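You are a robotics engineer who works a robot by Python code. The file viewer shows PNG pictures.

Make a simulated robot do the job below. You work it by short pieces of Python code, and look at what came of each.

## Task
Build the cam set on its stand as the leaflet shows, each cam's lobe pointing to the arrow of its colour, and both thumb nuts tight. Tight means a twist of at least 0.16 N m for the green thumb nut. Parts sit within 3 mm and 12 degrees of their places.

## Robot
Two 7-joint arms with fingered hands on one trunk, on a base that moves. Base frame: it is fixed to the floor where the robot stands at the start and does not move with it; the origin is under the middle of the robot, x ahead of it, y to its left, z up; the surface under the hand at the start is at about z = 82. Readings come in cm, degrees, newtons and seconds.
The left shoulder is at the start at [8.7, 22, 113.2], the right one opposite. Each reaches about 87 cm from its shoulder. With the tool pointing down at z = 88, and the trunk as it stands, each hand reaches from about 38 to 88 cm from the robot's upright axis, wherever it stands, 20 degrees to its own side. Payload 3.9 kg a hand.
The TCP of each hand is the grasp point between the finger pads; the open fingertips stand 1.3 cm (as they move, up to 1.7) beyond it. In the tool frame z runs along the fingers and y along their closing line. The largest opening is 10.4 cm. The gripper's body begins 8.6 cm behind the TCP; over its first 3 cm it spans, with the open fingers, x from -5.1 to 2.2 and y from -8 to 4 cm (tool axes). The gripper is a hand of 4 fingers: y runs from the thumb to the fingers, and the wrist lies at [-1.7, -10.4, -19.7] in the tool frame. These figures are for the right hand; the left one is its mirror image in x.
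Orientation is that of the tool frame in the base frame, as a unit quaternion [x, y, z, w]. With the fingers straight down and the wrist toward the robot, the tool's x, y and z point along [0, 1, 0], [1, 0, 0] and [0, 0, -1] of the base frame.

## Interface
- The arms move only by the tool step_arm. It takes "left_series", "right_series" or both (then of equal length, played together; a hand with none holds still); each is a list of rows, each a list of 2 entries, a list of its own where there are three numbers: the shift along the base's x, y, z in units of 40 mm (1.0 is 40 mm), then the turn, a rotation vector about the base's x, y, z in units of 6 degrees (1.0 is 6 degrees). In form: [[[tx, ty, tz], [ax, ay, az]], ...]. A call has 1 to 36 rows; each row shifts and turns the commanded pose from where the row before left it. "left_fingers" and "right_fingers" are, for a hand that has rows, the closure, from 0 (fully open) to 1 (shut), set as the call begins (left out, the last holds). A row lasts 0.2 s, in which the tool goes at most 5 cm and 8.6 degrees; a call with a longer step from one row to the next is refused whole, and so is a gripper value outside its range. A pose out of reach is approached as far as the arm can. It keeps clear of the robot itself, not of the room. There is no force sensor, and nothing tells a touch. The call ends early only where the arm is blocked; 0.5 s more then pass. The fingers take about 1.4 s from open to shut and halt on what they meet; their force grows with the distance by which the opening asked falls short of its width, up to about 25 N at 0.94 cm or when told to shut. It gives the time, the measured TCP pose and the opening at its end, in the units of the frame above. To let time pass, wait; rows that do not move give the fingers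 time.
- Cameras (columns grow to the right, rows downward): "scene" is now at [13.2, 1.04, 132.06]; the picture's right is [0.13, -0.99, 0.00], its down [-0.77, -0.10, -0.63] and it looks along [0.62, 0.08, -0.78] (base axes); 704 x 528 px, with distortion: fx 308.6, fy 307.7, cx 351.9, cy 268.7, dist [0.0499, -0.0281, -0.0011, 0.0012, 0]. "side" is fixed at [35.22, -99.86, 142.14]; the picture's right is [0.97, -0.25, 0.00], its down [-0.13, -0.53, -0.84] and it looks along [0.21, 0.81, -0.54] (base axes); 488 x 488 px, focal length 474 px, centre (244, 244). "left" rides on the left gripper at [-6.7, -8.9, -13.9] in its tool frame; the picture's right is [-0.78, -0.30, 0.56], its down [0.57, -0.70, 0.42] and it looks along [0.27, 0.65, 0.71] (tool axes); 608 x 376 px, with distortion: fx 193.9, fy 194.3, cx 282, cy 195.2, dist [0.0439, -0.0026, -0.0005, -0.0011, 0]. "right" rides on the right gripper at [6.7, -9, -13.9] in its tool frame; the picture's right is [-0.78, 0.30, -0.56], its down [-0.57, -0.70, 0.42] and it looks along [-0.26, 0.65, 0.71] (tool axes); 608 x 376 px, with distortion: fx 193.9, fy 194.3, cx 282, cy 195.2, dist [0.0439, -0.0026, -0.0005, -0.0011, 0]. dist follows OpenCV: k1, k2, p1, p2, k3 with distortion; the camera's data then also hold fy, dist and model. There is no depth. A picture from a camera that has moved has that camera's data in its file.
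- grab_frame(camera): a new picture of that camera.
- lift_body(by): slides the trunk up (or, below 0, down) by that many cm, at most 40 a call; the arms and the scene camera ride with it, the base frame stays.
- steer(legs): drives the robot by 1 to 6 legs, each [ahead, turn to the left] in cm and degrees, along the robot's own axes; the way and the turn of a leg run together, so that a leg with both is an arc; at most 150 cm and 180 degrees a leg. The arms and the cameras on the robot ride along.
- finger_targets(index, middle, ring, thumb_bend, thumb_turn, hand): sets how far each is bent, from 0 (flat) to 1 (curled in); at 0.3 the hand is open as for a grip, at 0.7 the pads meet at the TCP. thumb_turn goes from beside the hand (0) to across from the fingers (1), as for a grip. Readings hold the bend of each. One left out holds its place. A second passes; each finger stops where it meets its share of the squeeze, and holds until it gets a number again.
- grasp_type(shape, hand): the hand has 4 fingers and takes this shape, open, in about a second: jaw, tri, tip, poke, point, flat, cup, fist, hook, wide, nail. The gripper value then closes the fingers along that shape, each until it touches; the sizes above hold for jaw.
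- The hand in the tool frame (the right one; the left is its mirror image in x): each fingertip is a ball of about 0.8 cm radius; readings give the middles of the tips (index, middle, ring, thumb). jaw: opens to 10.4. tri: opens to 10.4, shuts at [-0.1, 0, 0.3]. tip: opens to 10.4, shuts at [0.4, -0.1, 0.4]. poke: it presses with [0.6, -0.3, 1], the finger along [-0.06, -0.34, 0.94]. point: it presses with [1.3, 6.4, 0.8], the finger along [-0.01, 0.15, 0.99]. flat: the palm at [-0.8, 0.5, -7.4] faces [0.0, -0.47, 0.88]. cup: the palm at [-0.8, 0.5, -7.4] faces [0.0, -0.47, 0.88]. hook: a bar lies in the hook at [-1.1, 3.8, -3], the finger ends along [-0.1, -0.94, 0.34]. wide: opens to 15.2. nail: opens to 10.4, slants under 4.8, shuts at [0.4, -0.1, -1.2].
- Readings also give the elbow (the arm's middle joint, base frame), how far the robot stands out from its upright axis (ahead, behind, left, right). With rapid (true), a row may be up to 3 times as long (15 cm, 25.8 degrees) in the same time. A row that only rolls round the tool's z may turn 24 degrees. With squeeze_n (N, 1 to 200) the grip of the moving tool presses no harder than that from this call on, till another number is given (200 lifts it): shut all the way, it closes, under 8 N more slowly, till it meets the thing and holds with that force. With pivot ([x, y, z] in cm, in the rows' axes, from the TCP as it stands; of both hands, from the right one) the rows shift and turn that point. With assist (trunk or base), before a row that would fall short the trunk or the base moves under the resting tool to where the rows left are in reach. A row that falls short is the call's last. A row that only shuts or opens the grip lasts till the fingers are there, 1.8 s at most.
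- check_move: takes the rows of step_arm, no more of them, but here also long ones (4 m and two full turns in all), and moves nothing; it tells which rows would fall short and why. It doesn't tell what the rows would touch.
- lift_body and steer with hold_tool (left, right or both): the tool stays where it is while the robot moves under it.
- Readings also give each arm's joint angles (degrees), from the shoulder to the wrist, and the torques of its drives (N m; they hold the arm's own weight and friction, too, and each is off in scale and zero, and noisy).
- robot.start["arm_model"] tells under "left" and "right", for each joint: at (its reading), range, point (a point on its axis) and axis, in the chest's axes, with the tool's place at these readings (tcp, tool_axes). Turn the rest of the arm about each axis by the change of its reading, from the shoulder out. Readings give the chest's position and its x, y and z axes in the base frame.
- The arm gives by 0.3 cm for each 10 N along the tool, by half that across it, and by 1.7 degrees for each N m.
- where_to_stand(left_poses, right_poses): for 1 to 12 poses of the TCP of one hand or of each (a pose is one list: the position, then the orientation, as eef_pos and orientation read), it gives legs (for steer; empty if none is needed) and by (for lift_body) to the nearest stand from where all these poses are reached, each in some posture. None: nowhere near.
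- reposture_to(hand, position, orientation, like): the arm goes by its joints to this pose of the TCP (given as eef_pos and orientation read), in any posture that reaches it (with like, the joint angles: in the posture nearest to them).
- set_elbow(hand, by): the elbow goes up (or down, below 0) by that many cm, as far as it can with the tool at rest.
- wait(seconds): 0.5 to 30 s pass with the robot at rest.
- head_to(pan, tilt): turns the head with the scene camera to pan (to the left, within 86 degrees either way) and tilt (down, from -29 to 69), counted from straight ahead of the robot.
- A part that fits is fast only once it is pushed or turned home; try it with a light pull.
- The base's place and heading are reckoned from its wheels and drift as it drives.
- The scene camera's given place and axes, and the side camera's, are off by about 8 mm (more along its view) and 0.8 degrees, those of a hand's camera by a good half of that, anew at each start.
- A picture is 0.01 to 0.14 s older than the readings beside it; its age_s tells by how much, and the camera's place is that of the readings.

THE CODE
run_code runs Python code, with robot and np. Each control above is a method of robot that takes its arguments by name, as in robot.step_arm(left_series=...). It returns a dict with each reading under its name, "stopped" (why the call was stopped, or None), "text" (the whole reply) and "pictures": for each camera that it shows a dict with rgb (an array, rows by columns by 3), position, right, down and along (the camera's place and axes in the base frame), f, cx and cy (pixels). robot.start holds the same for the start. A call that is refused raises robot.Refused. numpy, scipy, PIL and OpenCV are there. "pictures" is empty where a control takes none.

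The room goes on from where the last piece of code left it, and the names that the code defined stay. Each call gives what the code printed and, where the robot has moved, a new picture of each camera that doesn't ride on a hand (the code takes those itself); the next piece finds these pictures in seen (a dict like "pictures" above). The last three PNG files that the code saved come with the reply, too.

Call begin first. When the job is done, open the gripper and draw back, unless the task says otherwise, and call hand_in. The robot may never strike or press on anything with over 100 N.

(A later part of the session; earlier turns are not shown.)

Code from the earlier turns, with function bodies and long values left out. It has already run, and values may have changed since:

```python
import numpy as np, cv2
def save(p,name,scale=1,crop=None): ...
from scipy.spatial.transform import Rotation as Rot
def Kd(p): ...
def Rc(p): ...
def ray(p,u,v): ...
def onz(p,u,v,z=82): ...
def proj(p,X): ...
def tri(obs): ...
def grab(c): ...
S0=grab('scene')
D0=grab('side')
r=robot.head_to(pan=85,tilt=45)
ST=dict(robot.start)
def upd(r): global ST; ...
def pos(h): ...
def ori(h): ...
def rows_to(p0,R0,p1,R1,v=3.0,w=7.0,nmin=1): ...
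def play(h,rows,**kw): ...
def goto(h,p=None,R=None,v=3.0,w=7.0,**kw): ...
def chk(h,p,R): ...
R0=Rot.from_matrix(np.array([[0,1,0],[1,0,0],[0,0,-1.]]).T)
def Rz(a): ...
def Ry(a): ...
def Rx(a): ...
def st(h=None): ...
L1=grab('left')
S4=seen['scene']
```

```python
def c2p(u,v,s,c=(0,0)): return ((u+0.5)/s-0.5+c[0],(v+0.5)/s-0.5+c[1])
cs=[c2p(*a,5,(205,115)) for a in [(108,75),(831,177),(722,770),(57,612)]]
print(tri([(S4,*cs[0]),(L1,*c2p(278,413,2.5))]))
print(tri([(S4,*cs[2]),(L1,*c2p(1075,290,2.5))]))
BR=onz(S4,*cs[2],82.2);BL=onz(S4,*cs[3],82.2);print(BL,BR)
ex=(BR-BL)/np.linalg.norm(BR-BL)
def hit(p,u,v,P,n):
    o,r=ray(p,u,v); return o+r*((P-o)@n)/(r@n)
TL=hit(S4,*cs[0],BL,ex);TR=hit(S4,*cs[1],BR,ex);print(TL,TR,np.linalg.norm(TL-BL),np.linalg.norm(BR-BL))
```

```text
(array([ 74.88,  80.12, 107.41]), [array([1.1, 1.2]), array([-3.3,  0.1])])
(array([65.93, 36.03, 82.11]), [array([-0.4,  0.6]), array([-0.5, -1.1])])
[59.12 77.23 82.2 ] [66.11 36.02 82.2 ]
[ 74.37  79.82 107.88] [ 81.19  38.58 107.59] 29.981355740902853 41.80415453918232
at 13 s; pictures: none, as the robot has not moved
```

```python
LO=np.array([74.5,79.9,107.7]); Lx=ex.copy(); Ly=(BL-LO); Ly-=Lx*(Ly@Lx); Ly/=np.linalg.norm(Ly); Ln=np.cross(Lx,Ly); print(Ln)
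CAM={}
def camtool(h,p):
    R=ori(h).as_matrix(); return R.T@(np.array(p['position'])-pos(h)), R.T@Rc(p)
CAM['left']=camtool('left',L1); Rr=grab('right'); CAM['right']=camtool('right',Rr); print(CAM)
def vcam(h,p,R):
    M=R.as_matrix()@CAM[h][1]
    return dict(position=np.array(p)+R.apply(CAM[h][0]),right=M[:,0],down=M[:,1],along=M[:,2],f=193.9,fy=194.3,cx=282.,cy=195.2,dist=L1['dist'])
def rect(p,x0,y0,x1,y1,ppc=40):
    xs=np.arange(x0,x1,1/ppc);ys=np.arange(y0,y1,1/ppc);X,Y=np.meshgrid(xs,ys)
    P=LO+X.reshape(-1,1)*Lx+Y.reshape(-1,1)*Ly
    uv=fproj(p,P).reshape(X.shape+(2,)).astype(np.float32)
    return cv2.remap(p['rgb'],uv[...,0],uv[...,1],cv2.INTER_CUBIC)
def fproj(p,X):
    X=np.atleast_2d(np.array(X,float));Xc=(X-np.array(p['position']))@Rc(p); K,d=Kd(p)
    z=np.maximum(Xc[:,2],1e-3);x=Xc[:,0]/z;y=Xc[:,1]/z;r2=np.minimum(x*x+y*y,6)
    k=1+d[0]*r2+d[1]*r2*r2
    xd=x*k+2*d[2]*x*y+d[3]*(r2+2*x*x);yd=y*k+d[2]*(r2+2*y*y)+2*d[3]*x*y
    return np.stack([K[0,0]*xd+K[0,2],K[1,1]*yd+K[1,2]],1)
upd(robot.grasp_type(shape='fist',hand='left'))
L2=grab('left'); save(L2,'a.png',2); save(rect(L2,0,0,42,30,32),'b.png')
```

```text
[ 0.84  0.14 -0.52]
{'left': (array([ -6.65,  -8.96, -13.81]), array([[-0.78,  0.57,  0.27],
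       [-0.3 , -0.7 ,  0.65],
       [ 0.56,  0.42,  0.72]])), 'right': (array([  6.7 ,  -8.95, -13.96]), array([[-0.78, -0.57, -0.27],
       [ 0.29, -0.7 ,  0.65],
       [-0.56,  0.43,  0.71]]))}
at 15 s; pictures: scene, side, a.png, b.png
```

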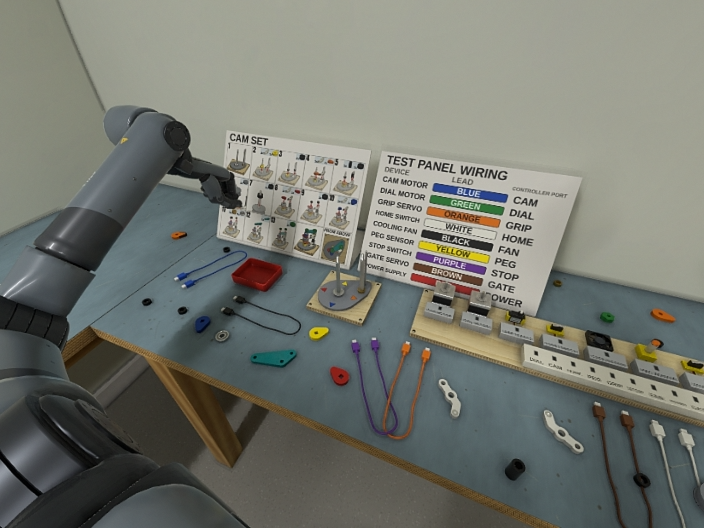

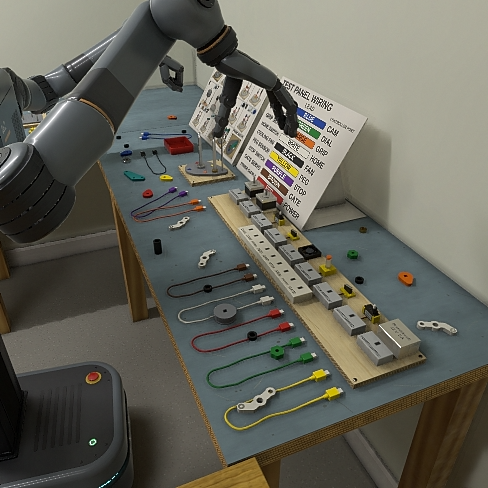

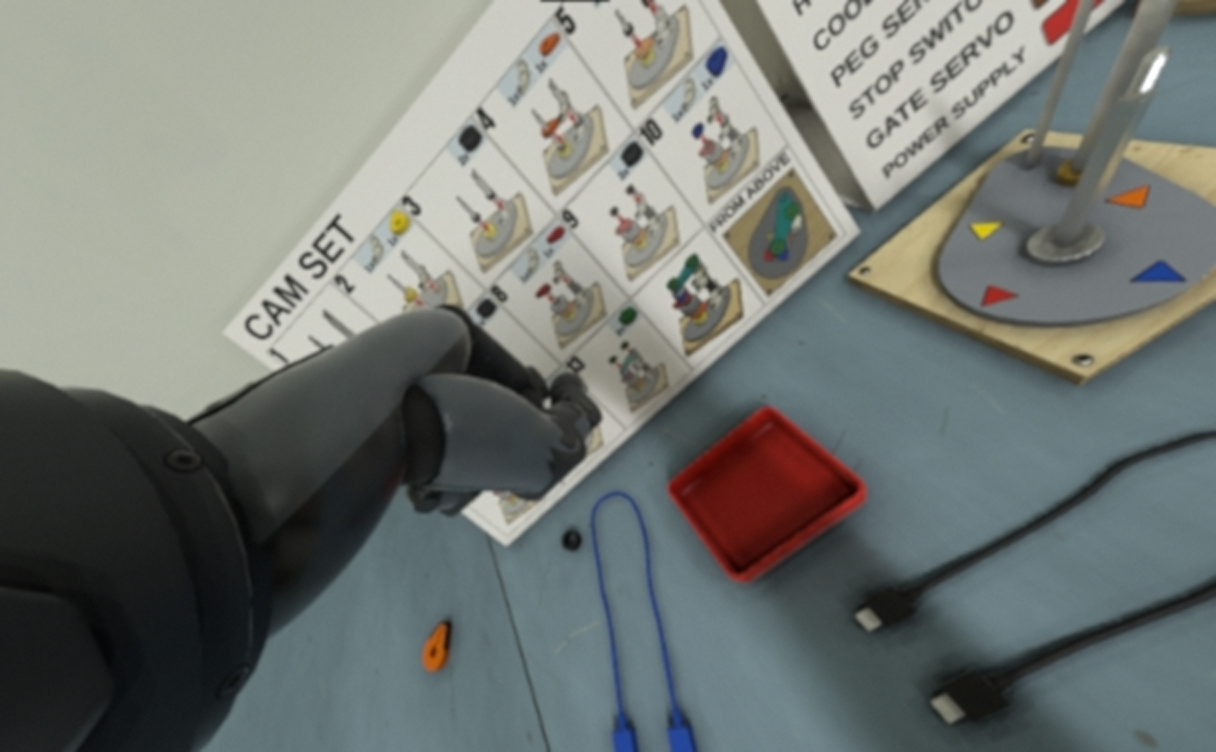

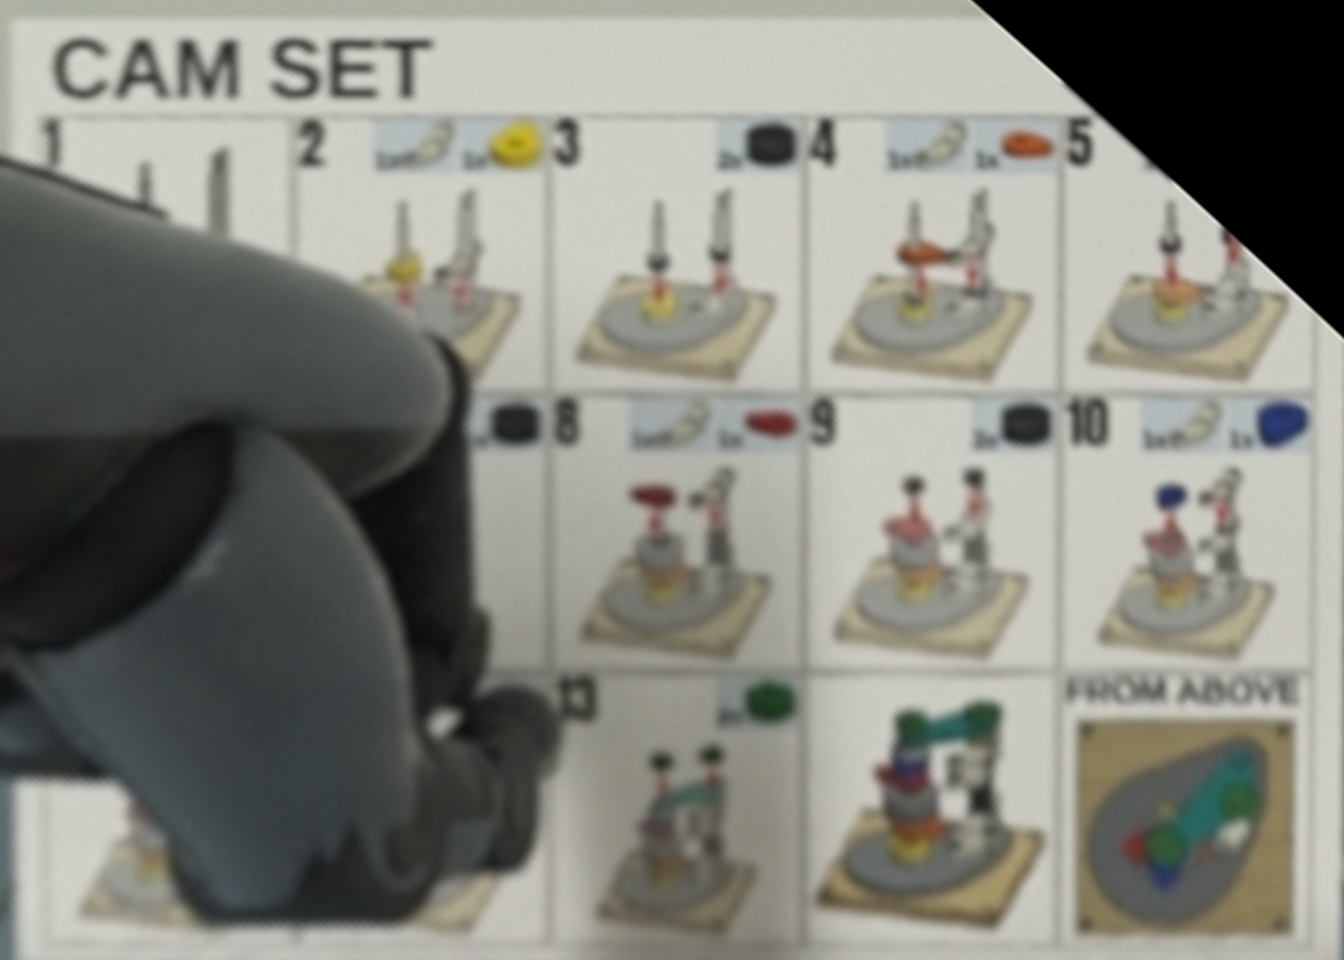

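```python
from scipy.optimize import minimize
import itertools
fist=np.array([[x,y,z] for x in(-2.9,5.1) for y in(-5.2,4.2) for z in(-12.9,-1)])
def handpts(p,R):
    return np.array(p)+R.apply(fist), np.array(p)+R.apply(np.array([[1.7,-10.4,-19.7],[-6.7,-8.9,-13.9]]))
def score(p,R,c):
    cam=vcam('left',p,R); C=LO+c[0]*Lx+c[1]*Ly
    cor=[C+a*Lx+b*Ly for a in(-4,4) for b in(-4.3,4.3)]
    uv=fproj(cam,cor+[C,C+Lx*.1,C+Ly*.1]); J=np.array([uv[5]-uv[4],uv[6]-uv[4]])*10
    s=np.linalg.svd(J)[1]; pen=0
    for u,v in uv[:4]:
        pen+=max(0,u-600)+max(0,5-v)+max(0,v-370)+min(max(0,305-u),max(0,(v-150)),max(0,(v-150-(u-230)*0.9)) ) +max(0,120-u)
    a,b=handpts(p,R)
    cl=min((-(a-LO)@Ln).min(),(-(b-LO)@Ln).min()-5,a[:,2].min()-86,b[:,2].min()-5-86)
    sd=min(np.linalg.norm(q-np.array([59,30,min(q[2],96)])) for q in np.vstack([a,b]))-10
    return np.sqrt(s[1]*np.sqrt(s[0]*s[1]))-pen*0.3-10*max(0,3-cl)-10*max(0,-sd),s,cl
plans={}
for row in range(3):
  for col in range(5):
    c=(1.2+4+8*col,3.7+4.3+8.65*row)
    C=LO+c[0]*Lx+c[1]*Ly
    def mk(x): return x[:3],Rz(np.clip(x[3],0,50))*Ry(np.clip(x[4],-20,5))*R0
    best=None
    for y0 in (10,40):
        R=Rz(y0)*R0; x0=np.r_[C-Ln*18-R.apply(CAM['left'][0])+[0,3,3],y0,-5]
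        o=minimize(lambda x:-score(*mk(x),c)[0],x0,method='Nelder-Mead',options=dict(maxfev=700,initial_simplex=np.vstack([x0,x0+np.diag([3,3,3,10,8])])))
        if best is None or o.fun<best.fun: best=o
    plans[row,col]=mk(best.x)+(c,); print(row,col,best.x,score(*mk(best.x),c))
```

```text
0 0 [ 62.73  84.48 100.95  54.92 -19.74] (np.float64(18.38835532625729), array([24.21, 16.78]), np.float64(3.000928900699158))
0 1 [ 64.07  76.59 100.95  54.92 -19.74] (np.float64(18.38835532618744), array([24.21, 16.78]), np.float64(3.0009289008898437))
0 2 [ 65.41  68.7  100.95  54.92 -19.74] (np.float64(18.388355325864513), array([24.21, 16.78]), np.float64(3.000928900856933))
0 3 [ 66.74  60.82 100.95  54.92 -19.74] (np.float64(18.388355325946595), array([24.21, 16.78]), np.float64(3.0009289013426743))
0 4 [ 68.08  52.93 100.95  54.92 -19.74] (np.float64(18.388355326605833), array([24.21, 16.78]), np.float64(3.0009289008222613))
1 0 [ 58.28  83.72  93.58  54.92 -19.74] (np.float64(18.388355325771116), array([24.21, 16.78]), np.float64(3.000928900768696))
1 1 [ 59.62  75.83  93.58  54.92 -19.74] (np.float64(18.38835532578207), array([24.21, 16.78]), np.float64(3.0009289007382938))
1 2 [ 60.95  67.95  93.58  54.92 -19.74] (np.float64(18.38835532565804), array([24.21, 16.78]), np.float64(3.000928900777997))
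1 3 [ 62.29  60.06  93.58  54.92 -19.74] (np.float64(18.388355326547128), array([24.21, 16.78]), np.float64(3.0009289002375583))
1 4 [ 63.63  52.17  93.58  54.92 -19.74] (np.float64(18.38835532681894), array([24.21, 16.78]), np.float64(3.000928900649103))
2 0 [ 55.42  83.49  89.4   52.44 -15.27] (np.float64(16.317669046670385), array([23.27, 14.5 ]), np.float64(3.0000005494507747))
2 1 [ 56.75  75.6   89.4   52.44 -15.27] (np.float64(16.317669046694316), array([23.27, 14.5 ]), np.float64(3.0000005494507747))
2 2 [ 58.09  67.71  89.4   52.44 -15.27] (np.float64(16.31766904670131), array([23.27, 14.5 ]), np.float64(3.0000005494507747))
2 3 [ 59.43  59.83  89.4   52.44 -15.27] (np.float64(16.317669046788907), array([23.27, 14.5 ]), np.float64(3.0000005494507747))
2 4 [ 61.29  52.85  89.84  38.19 -21.15] (np.float64(15.731315428950852), array([21.32, 14.22]), np.float64(3.000003462649408))
at 15 s; pictures: none, as the robot has not moved
```

```python
for k in [(0,0),(0,2),(0,4),(1,0),(1,4),(2,0),(2,4)]:
    print(k,chk('left',plans[k][0],plans[k][1]))
```

```text
(0, 0) left hand would fall short: row 4 (row 4: the arm is stretched; short by 2.8 cm and 6.0 degrees; no clear posture reaches the last pose from here; it does with the base 20.0 cm ahead and 0.0 to the left; with assist the robot looks for a place from which the rows are in reach)
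left fingertips at the last pose, as now bent (base frame): [[61.7, 82.3, 105.5], [60.2, 83.5, 105.4], [58.4, 84.3, 106.0], [65.3, 83.9, 103.4]]
(0, 2) every row is in reach
left fingertips at the last pose, as now bent (base frame): [[64.4, 66.5, 105.5], [62.9, 67.7, 105.4], [61.1, 68.5, 106.1], [68.0, 68.1, 103.4]]
(0, 4) every row is in reach
left fingertips at the last pose, as now bent (base frame): [[67.1, 50.8, 105.5], [65.6, 51.9, 105.4], [63.8, 52.7, 106.1], [70.6, 52.4, 103.4]]
(1, 0) every row is in reach
left fingertips at the last pose, as now bent (base frame): [[57.3, 81.5, 98.2], [55.8, 82.7, 98.0], [54.0, 83.5, 98.7], [60.8, 83.1, 96.0]]
(1, 4) every row is in reach
left fingertips at the last pose, as now bent (base frame): [[62.6, 50.0, 98.1], [61.1, 51.2, 98.0], [59.3, 52.0, 98.7], [66.2, 51.6, 96.0]]
(2, 0) every row is in reach
left fingertips at the last pose, as now bent (base frame): [[54.7, 81.6, 94.2], [53.2, 82.7, 94.0], [51.4, 83.6, 94.7], [58.1, 83.0, 91.8]]
(2, 4) every row is in reach
left fingertips at the last pose, as now bent (base frame): [[59.8, 50.9, 94.4], [58.6, 52.3, 94.3], [57.0, 53.5, 94.9], [63.7, 51.7, 92.3]]
at 15 s; pictures: scene, side
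```

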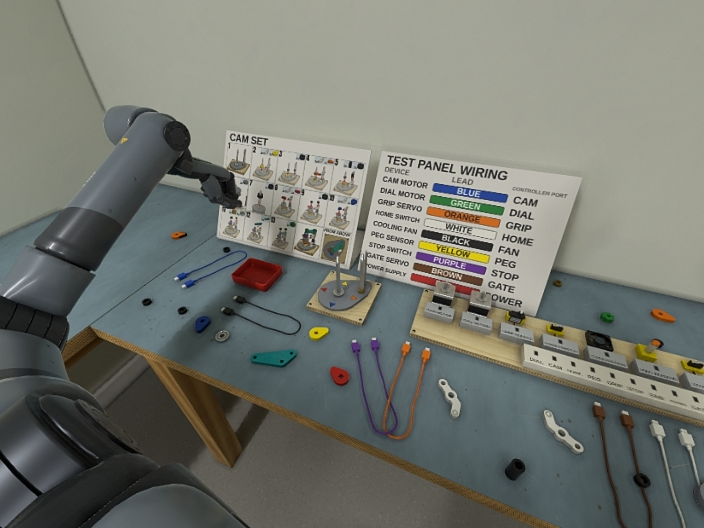

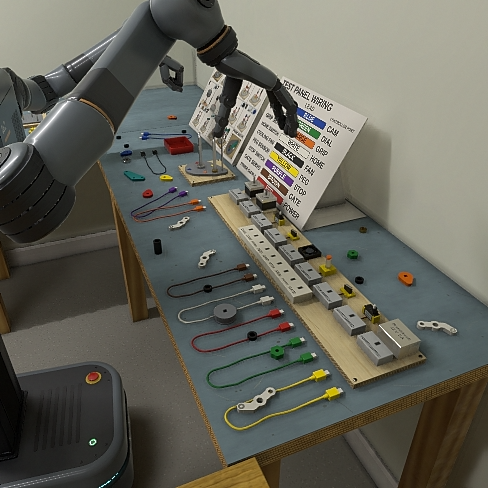

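```python
p,R,c=plans[0,2]
goto('left',p-Ln*8,R); goto('left',p-Ln*1,R,v=1.5)
LF={}
def avg(cam,n=4):
    ps=[grab(cam) for i in range(n)]; q=dict(ps[0]); q['rgb']=np.mean([x['rgb'] for x in ps],0).round().astype(np.uint8); return q
LF[0,2]=avg('left'); save(LF[0,2],'a.png',2); save(rect(LF[0,2],c[0]-8,c[1]-5,c[0]+12,c[1]+10,70),'b.png'); st('left')
```

```text
left [ 64.71  68.58 101.52] [0.34 0.93 0.16 0.05] w 0.0 q [34.0, 64.7, -8.7, 69.1, 22.5, -65.2, 47.7] elb [22.0, 46.73, 104.77]
base [-0.32, 0.23, 0.2] chest [0.05, -0.02, 112.34] t 18.4
at 18 s; pictures: scene, side, a.png, b.png
```

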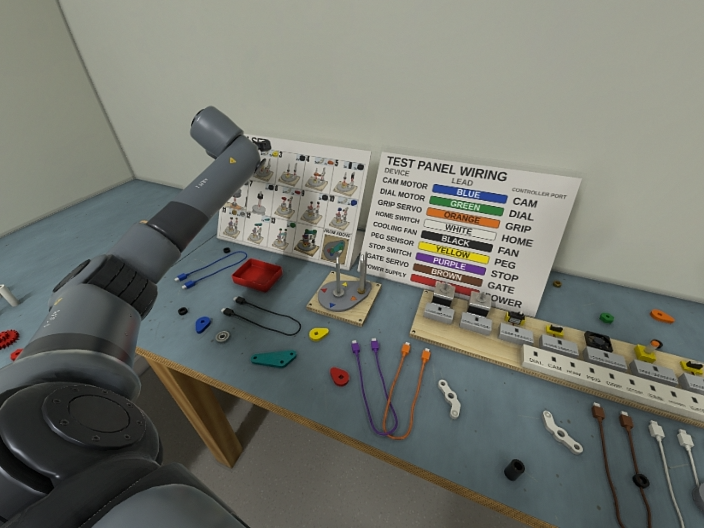

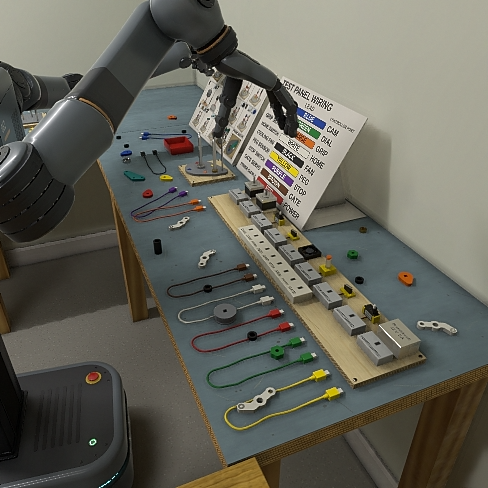

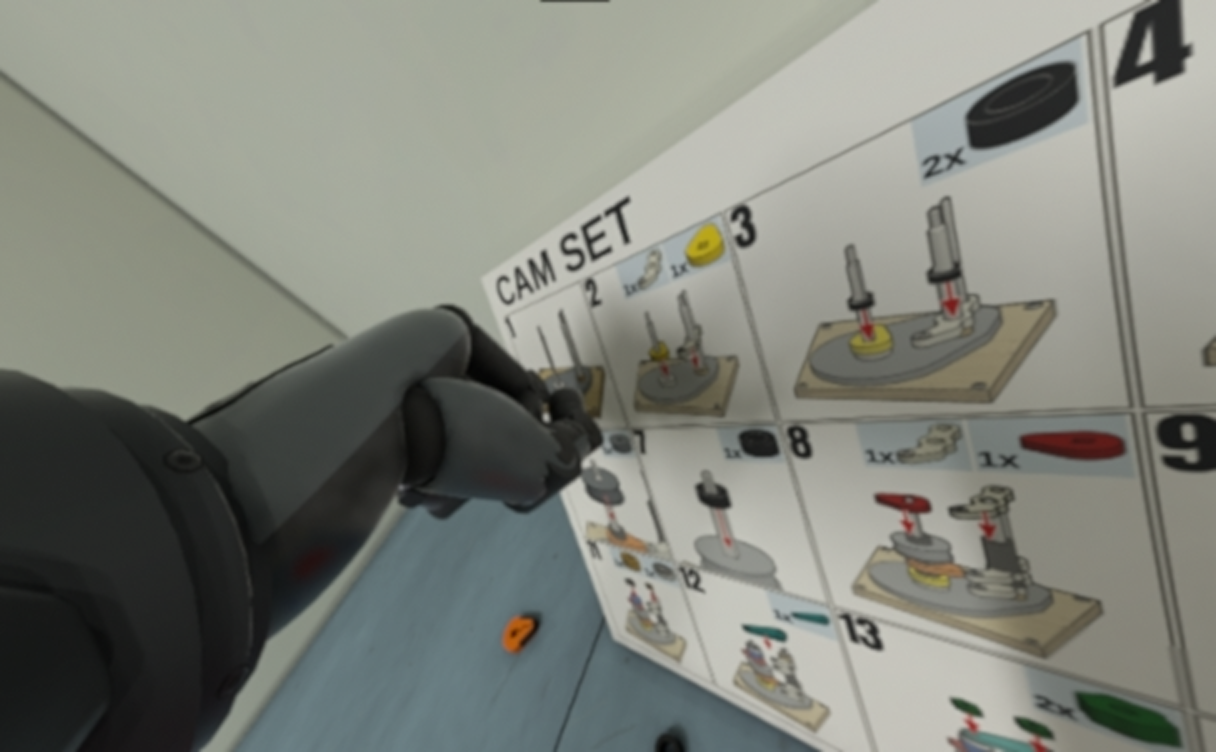

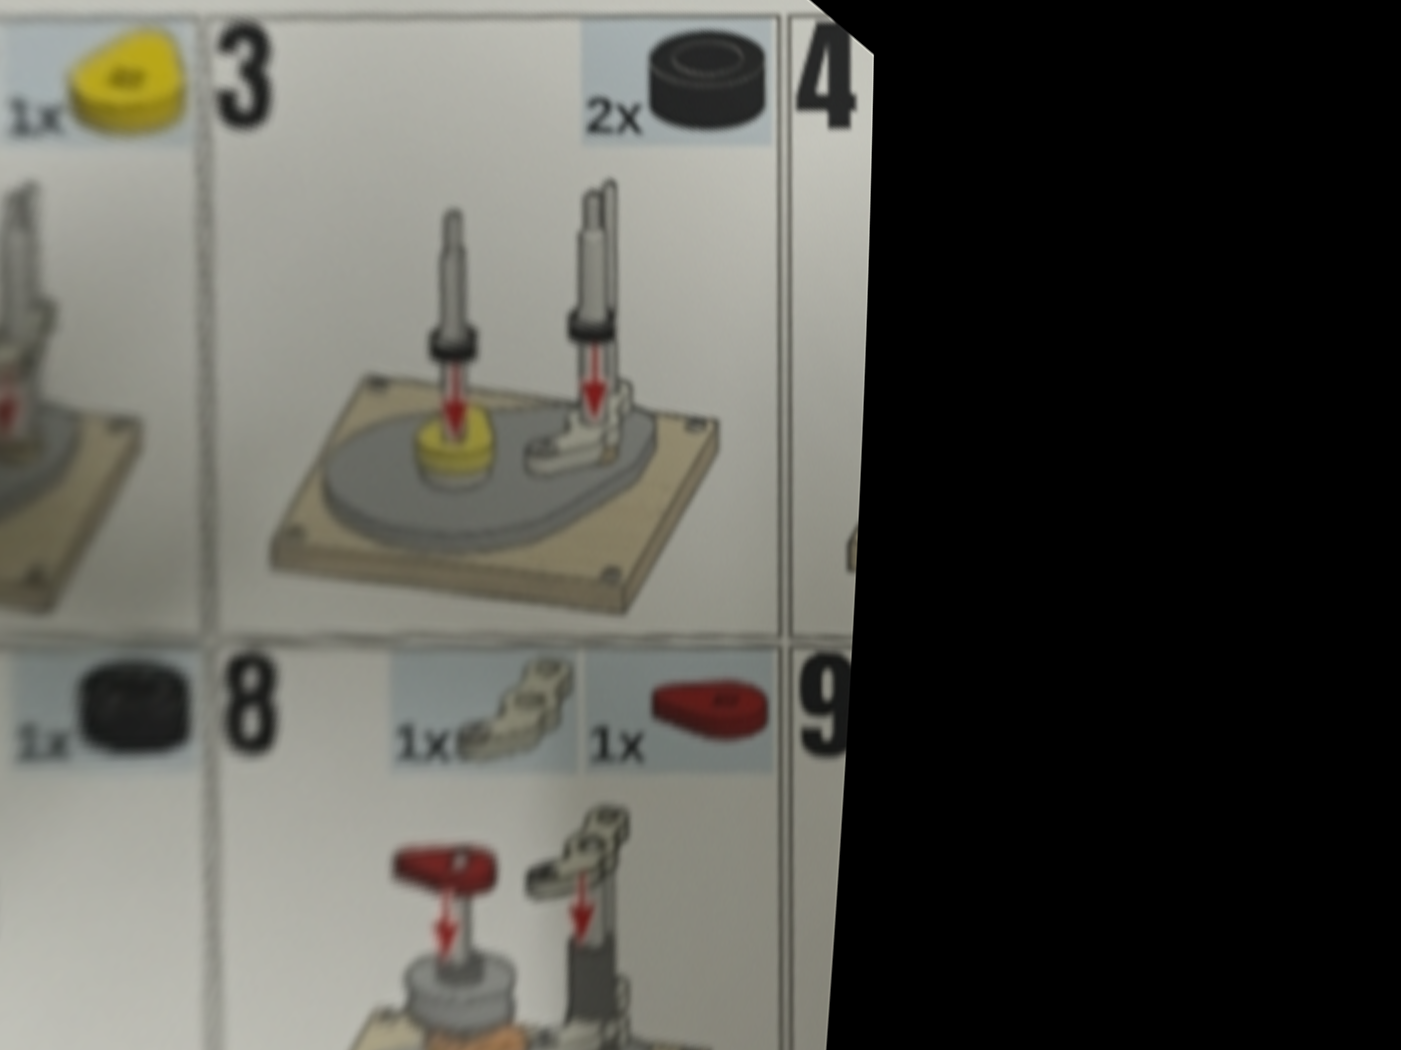

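```python
for k in [(0,1),(0,3),(0,4),(1,4),(1,3),(1,2),(1,1),(1,0)]:
    p,R,c=plans[k]; goto('left',p-Ln*1,R,v=2); LF[k]=avg('left',3)
def pan(k,ppc=75):
    c=plans[k][2]; return rect(LF[k],c[0]-4.1,c[1]-4.8,c[0]+4.3,c[1]+4.5,ppc)
def grid(ims,n):
    h=min(i.shape[0] for i in ims);w=min(i.shape[1] for i in ims); ims=[i[:h,:w] for i in ims]
    while len(ims)%n: ims.append(np.zeros_like(ims[0]))
    return np.vstack([np.hstack(ims[i:i+n]) for i in range(0,len(ims),n)])
save(grid([pan(k) for k in [(0,1),(0,3),(0,4),(1,0)]],2),'a.png')
save(grid([pan(k) for k in [(1,1),(1,2),(1,3),(1,4)]],2),'b.png')
```

```text
goto err [0.08 0.22 0.12] 0.16
goto err [-0.06  0.18 -0.21] 0.22
goto err [ 0.09 -0.24  0.1 ] 0.44
goto err [-0.08 -0.24 -0.01] 0.22
at 30 s; pictures: scene, side, a.png, b.png
```

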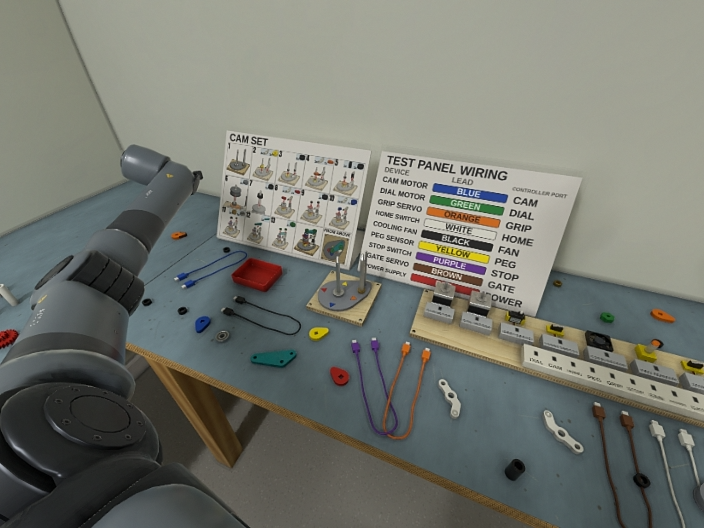

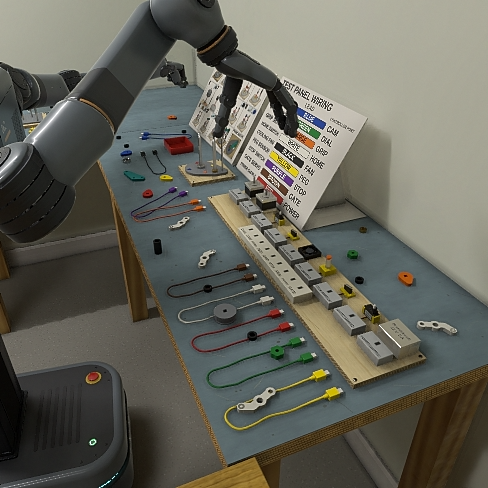

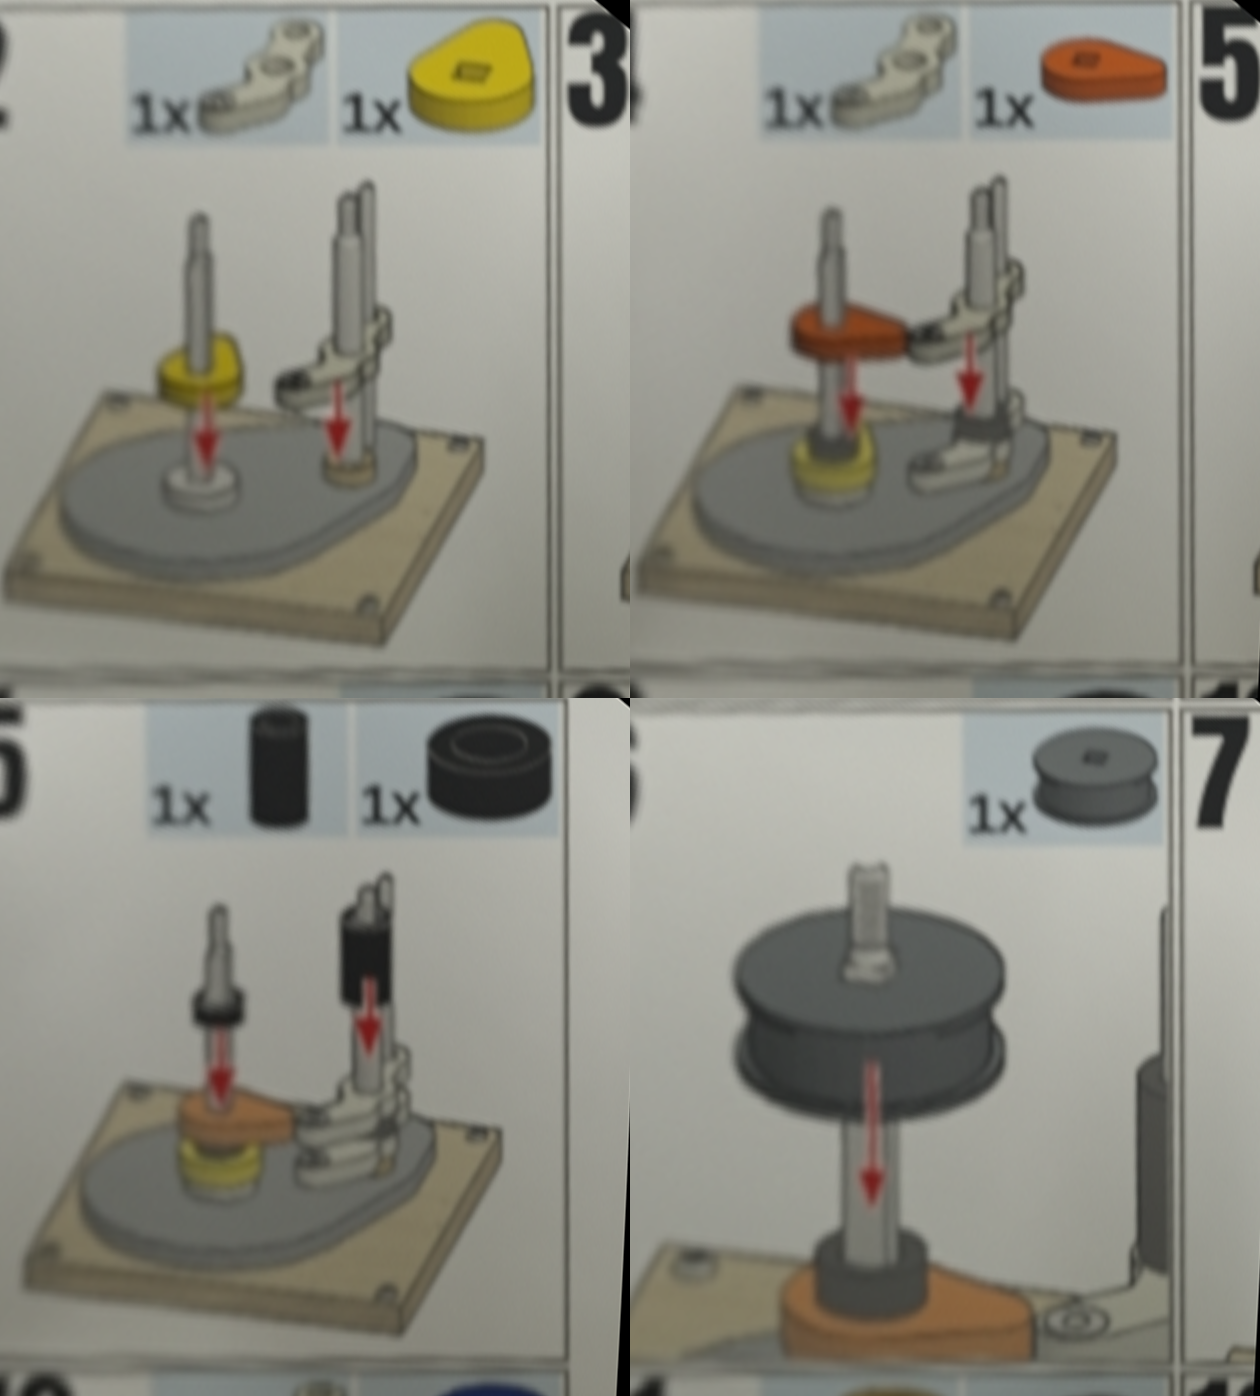

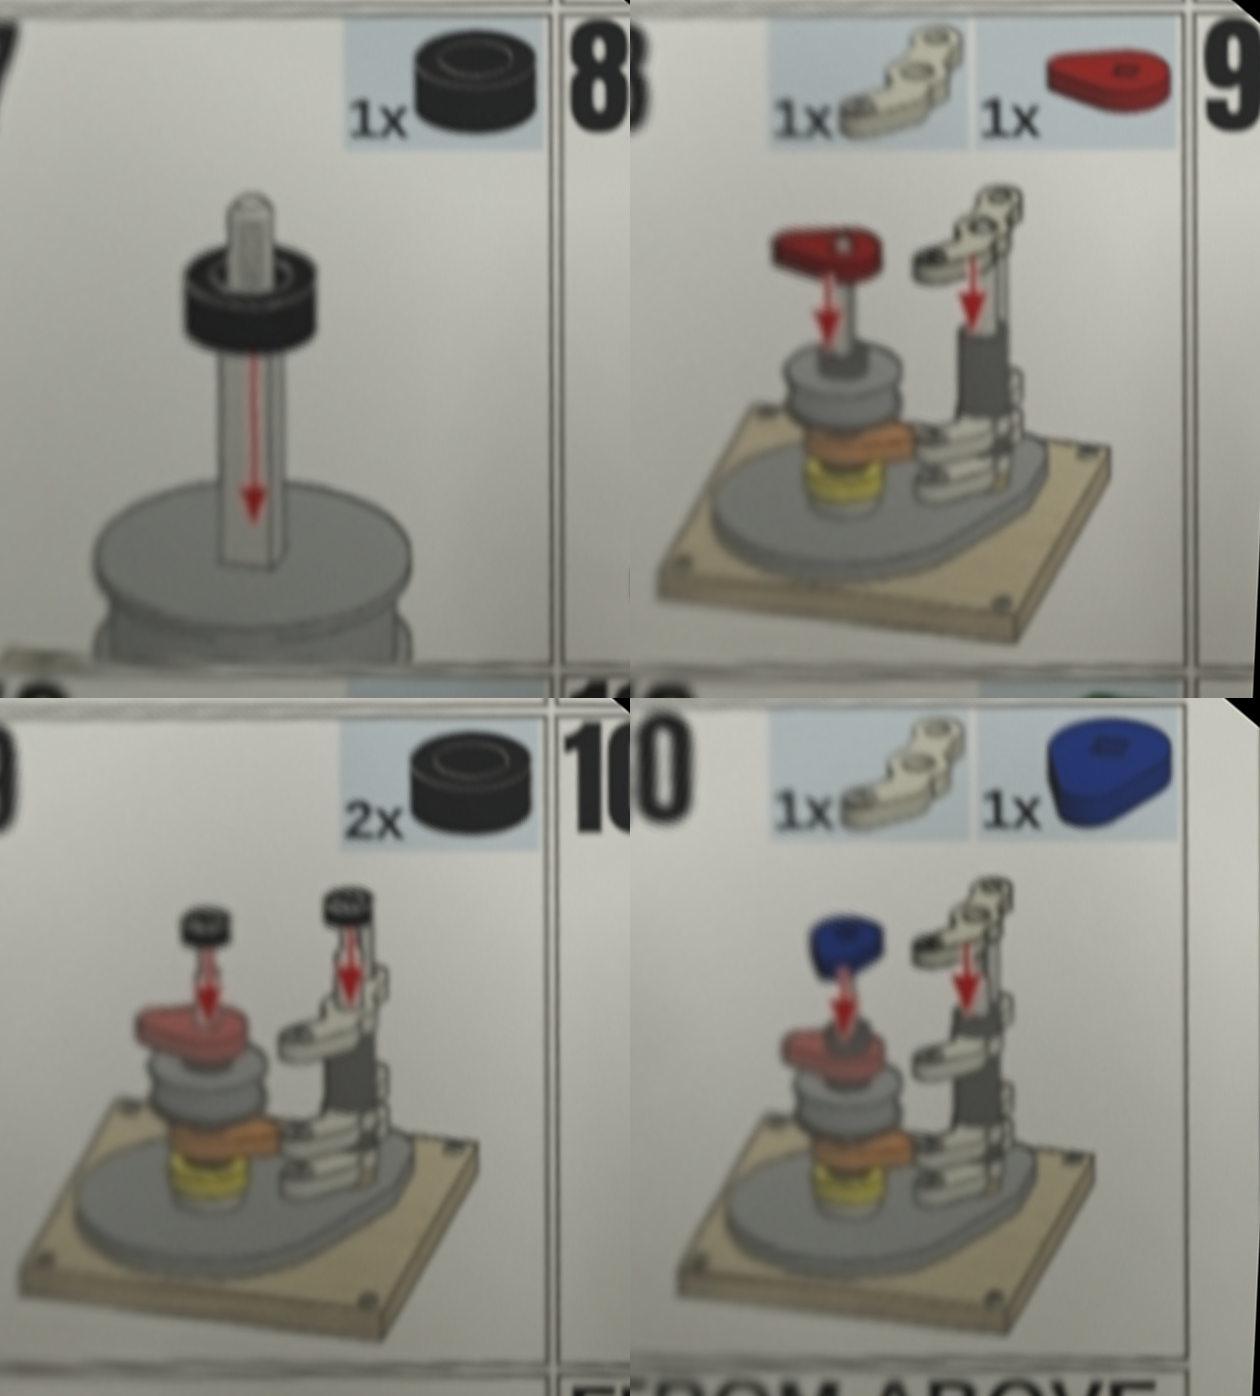

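```python
for k in [(2,0),(2,1),(2,2),(2,3),(2,4)]:
    p,R,c=plans[k]; goto('left',p-Ln*0.7-Ly*1.5,R,v=2); LF[k]=avg('left',3)
save(grid([pan(k) for k in [(2,0),(2,1),(2,2),(2,3)]],2),'a.png'); save(pan((2,4),110),'b.png'); save(LF[2,4],'c.png',2)
```

```text
at 36 s; pictures: scene, side, a.png, b.png, c.png
```

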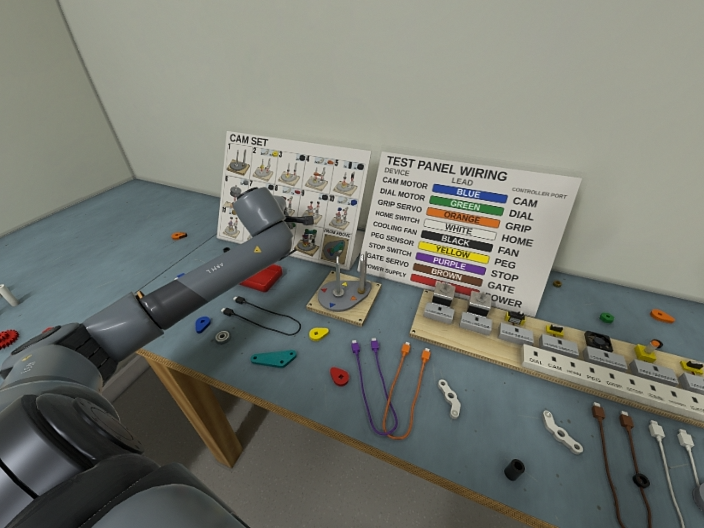

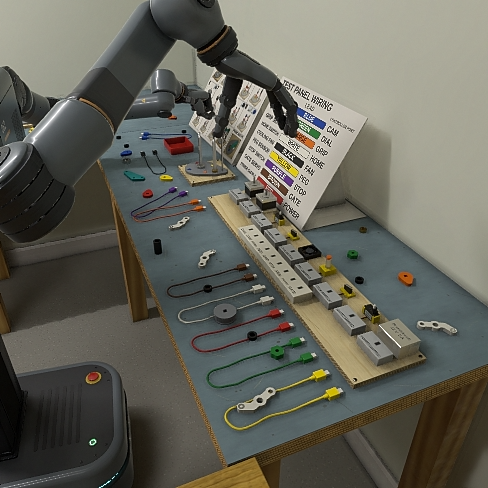

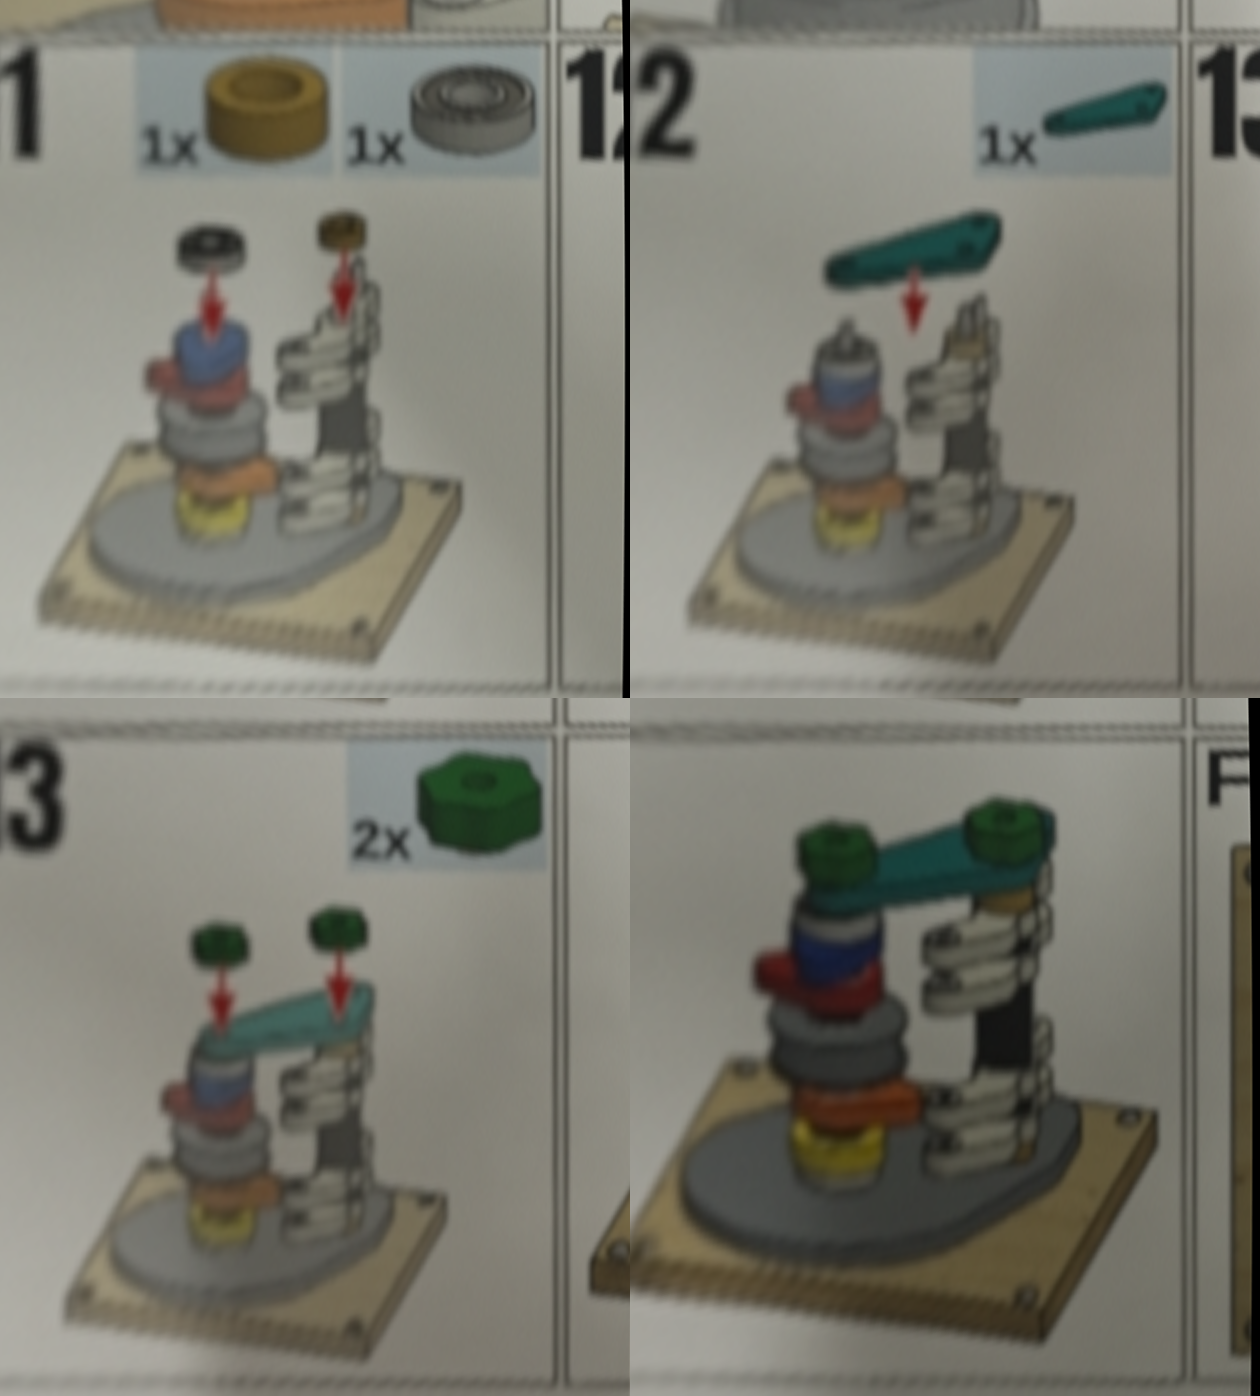

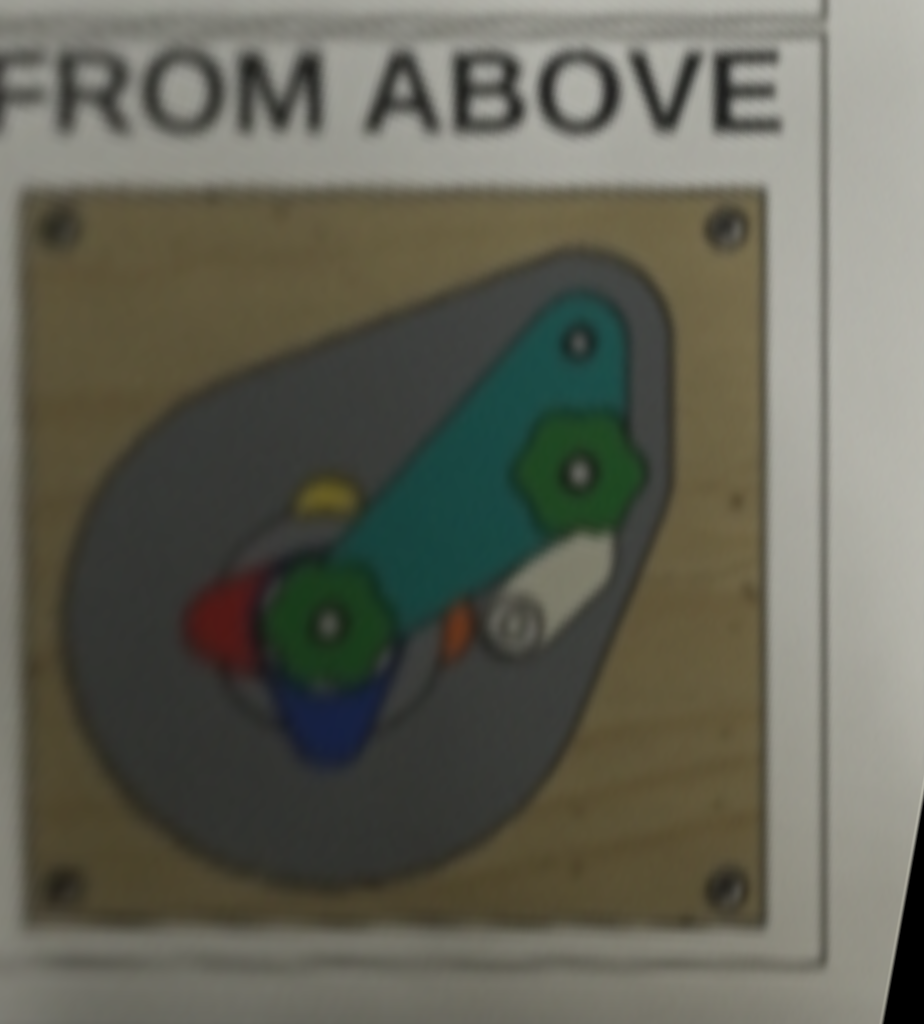

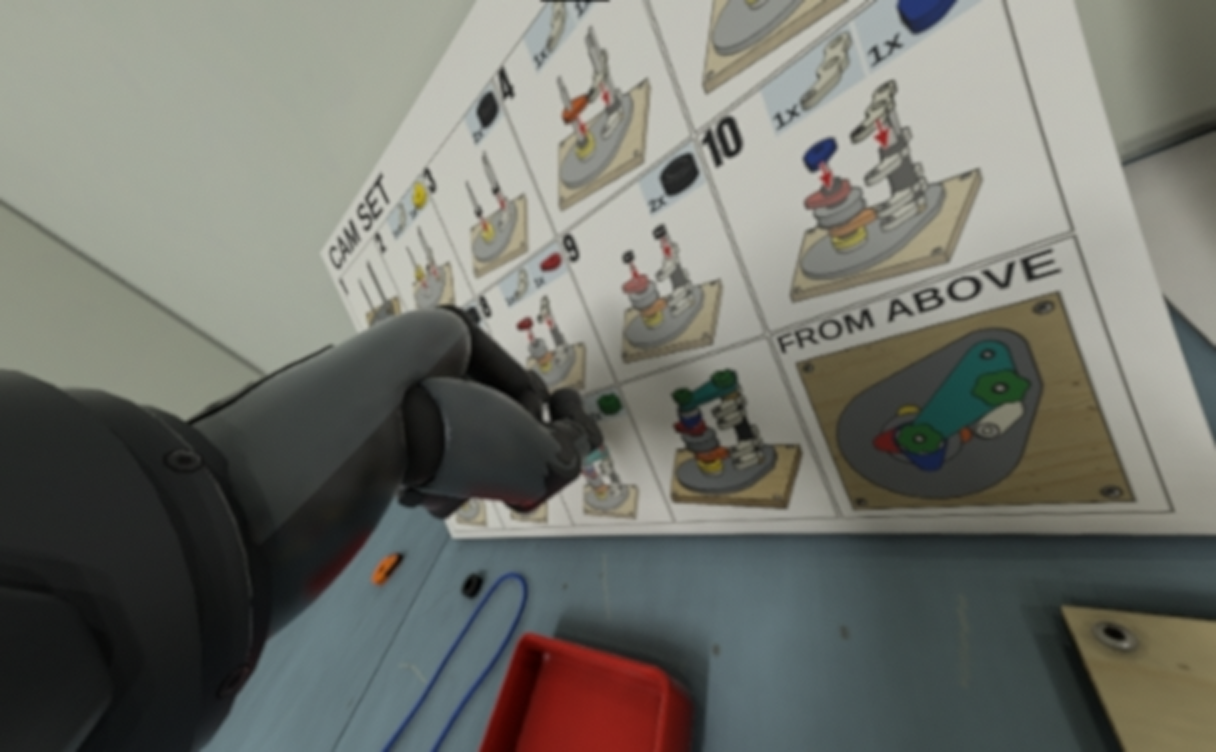

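```python
import time, pickle, os
print(os.cpu_count(), cv2.__version__)
goto('left',pos('left')+[-8,2,12]); goto('left',[52,45,110],R0)
upd(robot.head_to(pan=-15,tilt=30))
ims=[]
Z=[[0,0,0],[0,0,0]]
for sh in ['tip','nail']:
    upd(robot.grasp_type(shape=sh,hand='right'))
    for g in [0,0.5,0.65,0.8,0.9,1.0]:
        play('right',[Z],g=g); print(sh,g,ST['right_grip_width'],ST['right_bend'],ST['right_fingertips'])
        if g==0.8: ims.append((grab('right'),grab('side'),grab('scene')))
save(np.vstack([i[0]['rgb'] for i in ims]),'a.png',1.5)
save(np.hstack([i[1]['rgb'][20:170,170:320] for i in ims]),'b.png',4)
save(np.hstack([i[2]['rgb'][100:350,350:600] for i in ims]),'c.png',2.5)
```

```text
2 4.12.0
goto err [ 0.08 -0.24  0.03] 0.2
tip 0 9.85 [0.32, 0.93, 0.95, 0.3, 0.98] [[1.18, 5.76, 0.27], [-1.09, -0.36, -4.62], [-3.01, -0.69, -5.42], [-0.04, -6.0, 0.05]]
tip 0.5 5.13 [0.51, 0.93, 0.95, 0.51, 1.0] [[0.98, 3.28, 0.41], [-1.11, -0.32, -4.56], [-3.01, -0.69, -5.42], [0.05, -3.49, 0.33]]
tip 0.65 3.33 [0.56, 0.93, 0.95, 0.58, 1.0] [[0.94, 2.53, 0.35], [-1.04, -0.31, -4.54], [-3.01, -0.69, -5.42], [-0.07, -2.61, 0.31]]
tip 0.8 1.98 [0.62, 0.93, 0.95, 0.62, 1.0] [[0.84, 1.63, 0.44], [-1.04, -0.31, -4.54], [-3.01, -0.69, -5.42], [0.06, -1.95, 0.39]]
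tip 0.9 0.89 [0.71, 0.94, 0.96, 0.67, 1.0] [[0.71, 0.74, 0.3], [-1.05, -0.39, -4.68], [-3.07, -0.67, -5.49], [-0.03, -1.0, 0.18]]
tip 1.0 0.0 [0.7, 0.93, 0.95, 0.7, 1.0] [[0.72, 0.39, 0.42], [-1.12, -0.35, -4.67], [-2.97, -0.71, -5.47], [-0.08, -0.58, 0.3]]
nail 0 9.28 [0.31, 0.93, 0.95, 0.35, 0.98] [[1.21, 5.82, 0.36], [-1.12, -0.35, -4.67], [-2.97, -0.71, -5.47], [0.0, -5.97, 0.06]]
nail 0.5 5.21 [0.57, 0.93, 0.95, 0.4, 1.0] [[1.03, 3.29, -0.93], [-1.11, -0.24, -4.49], [-2.97, -0.71, -5.47], [-0.03, -3.48, -0.97]]
nail 0.65 3.69 [0.68, 0.93, 0.95, 0.46, 1.0] [[0.91, 2.55, -1.13], [-1.07, -0.31, -4.57], [-2.97, -0.71, -5.47], [0.07, -2.68, -1.37]]
nail 0.8 2.21 [0.72, 0.93, 0.95, 0.5, 1.0] [[0.95, 1.64, -1.2], [-1.07, -0.31, -4.57], [-2.97, -0.71, -5.47], [0.05, -2.04, -1.28]]
nail 0.9 1.04 [0.74, 0.93, 0.96, 0.5, 1.0] [[0.81, 1.12, -1.13], [-1.07, -0.31, -4.57], [-3.0, -0.75, -5.44], [0.05, -1.33, -1.35]]
nail 1.0 0.0 [0.76, 0.93, 0.95, 0.55, 1.0] [[0.76, 0.37, -1.2], [-1.1, -0.3, -4.5], [-3.02, -0.68, -5.42], [0.1, -0.74, -1.31]]
at 57 s; pictures: scene, side, a.png, b.png, c.png
```

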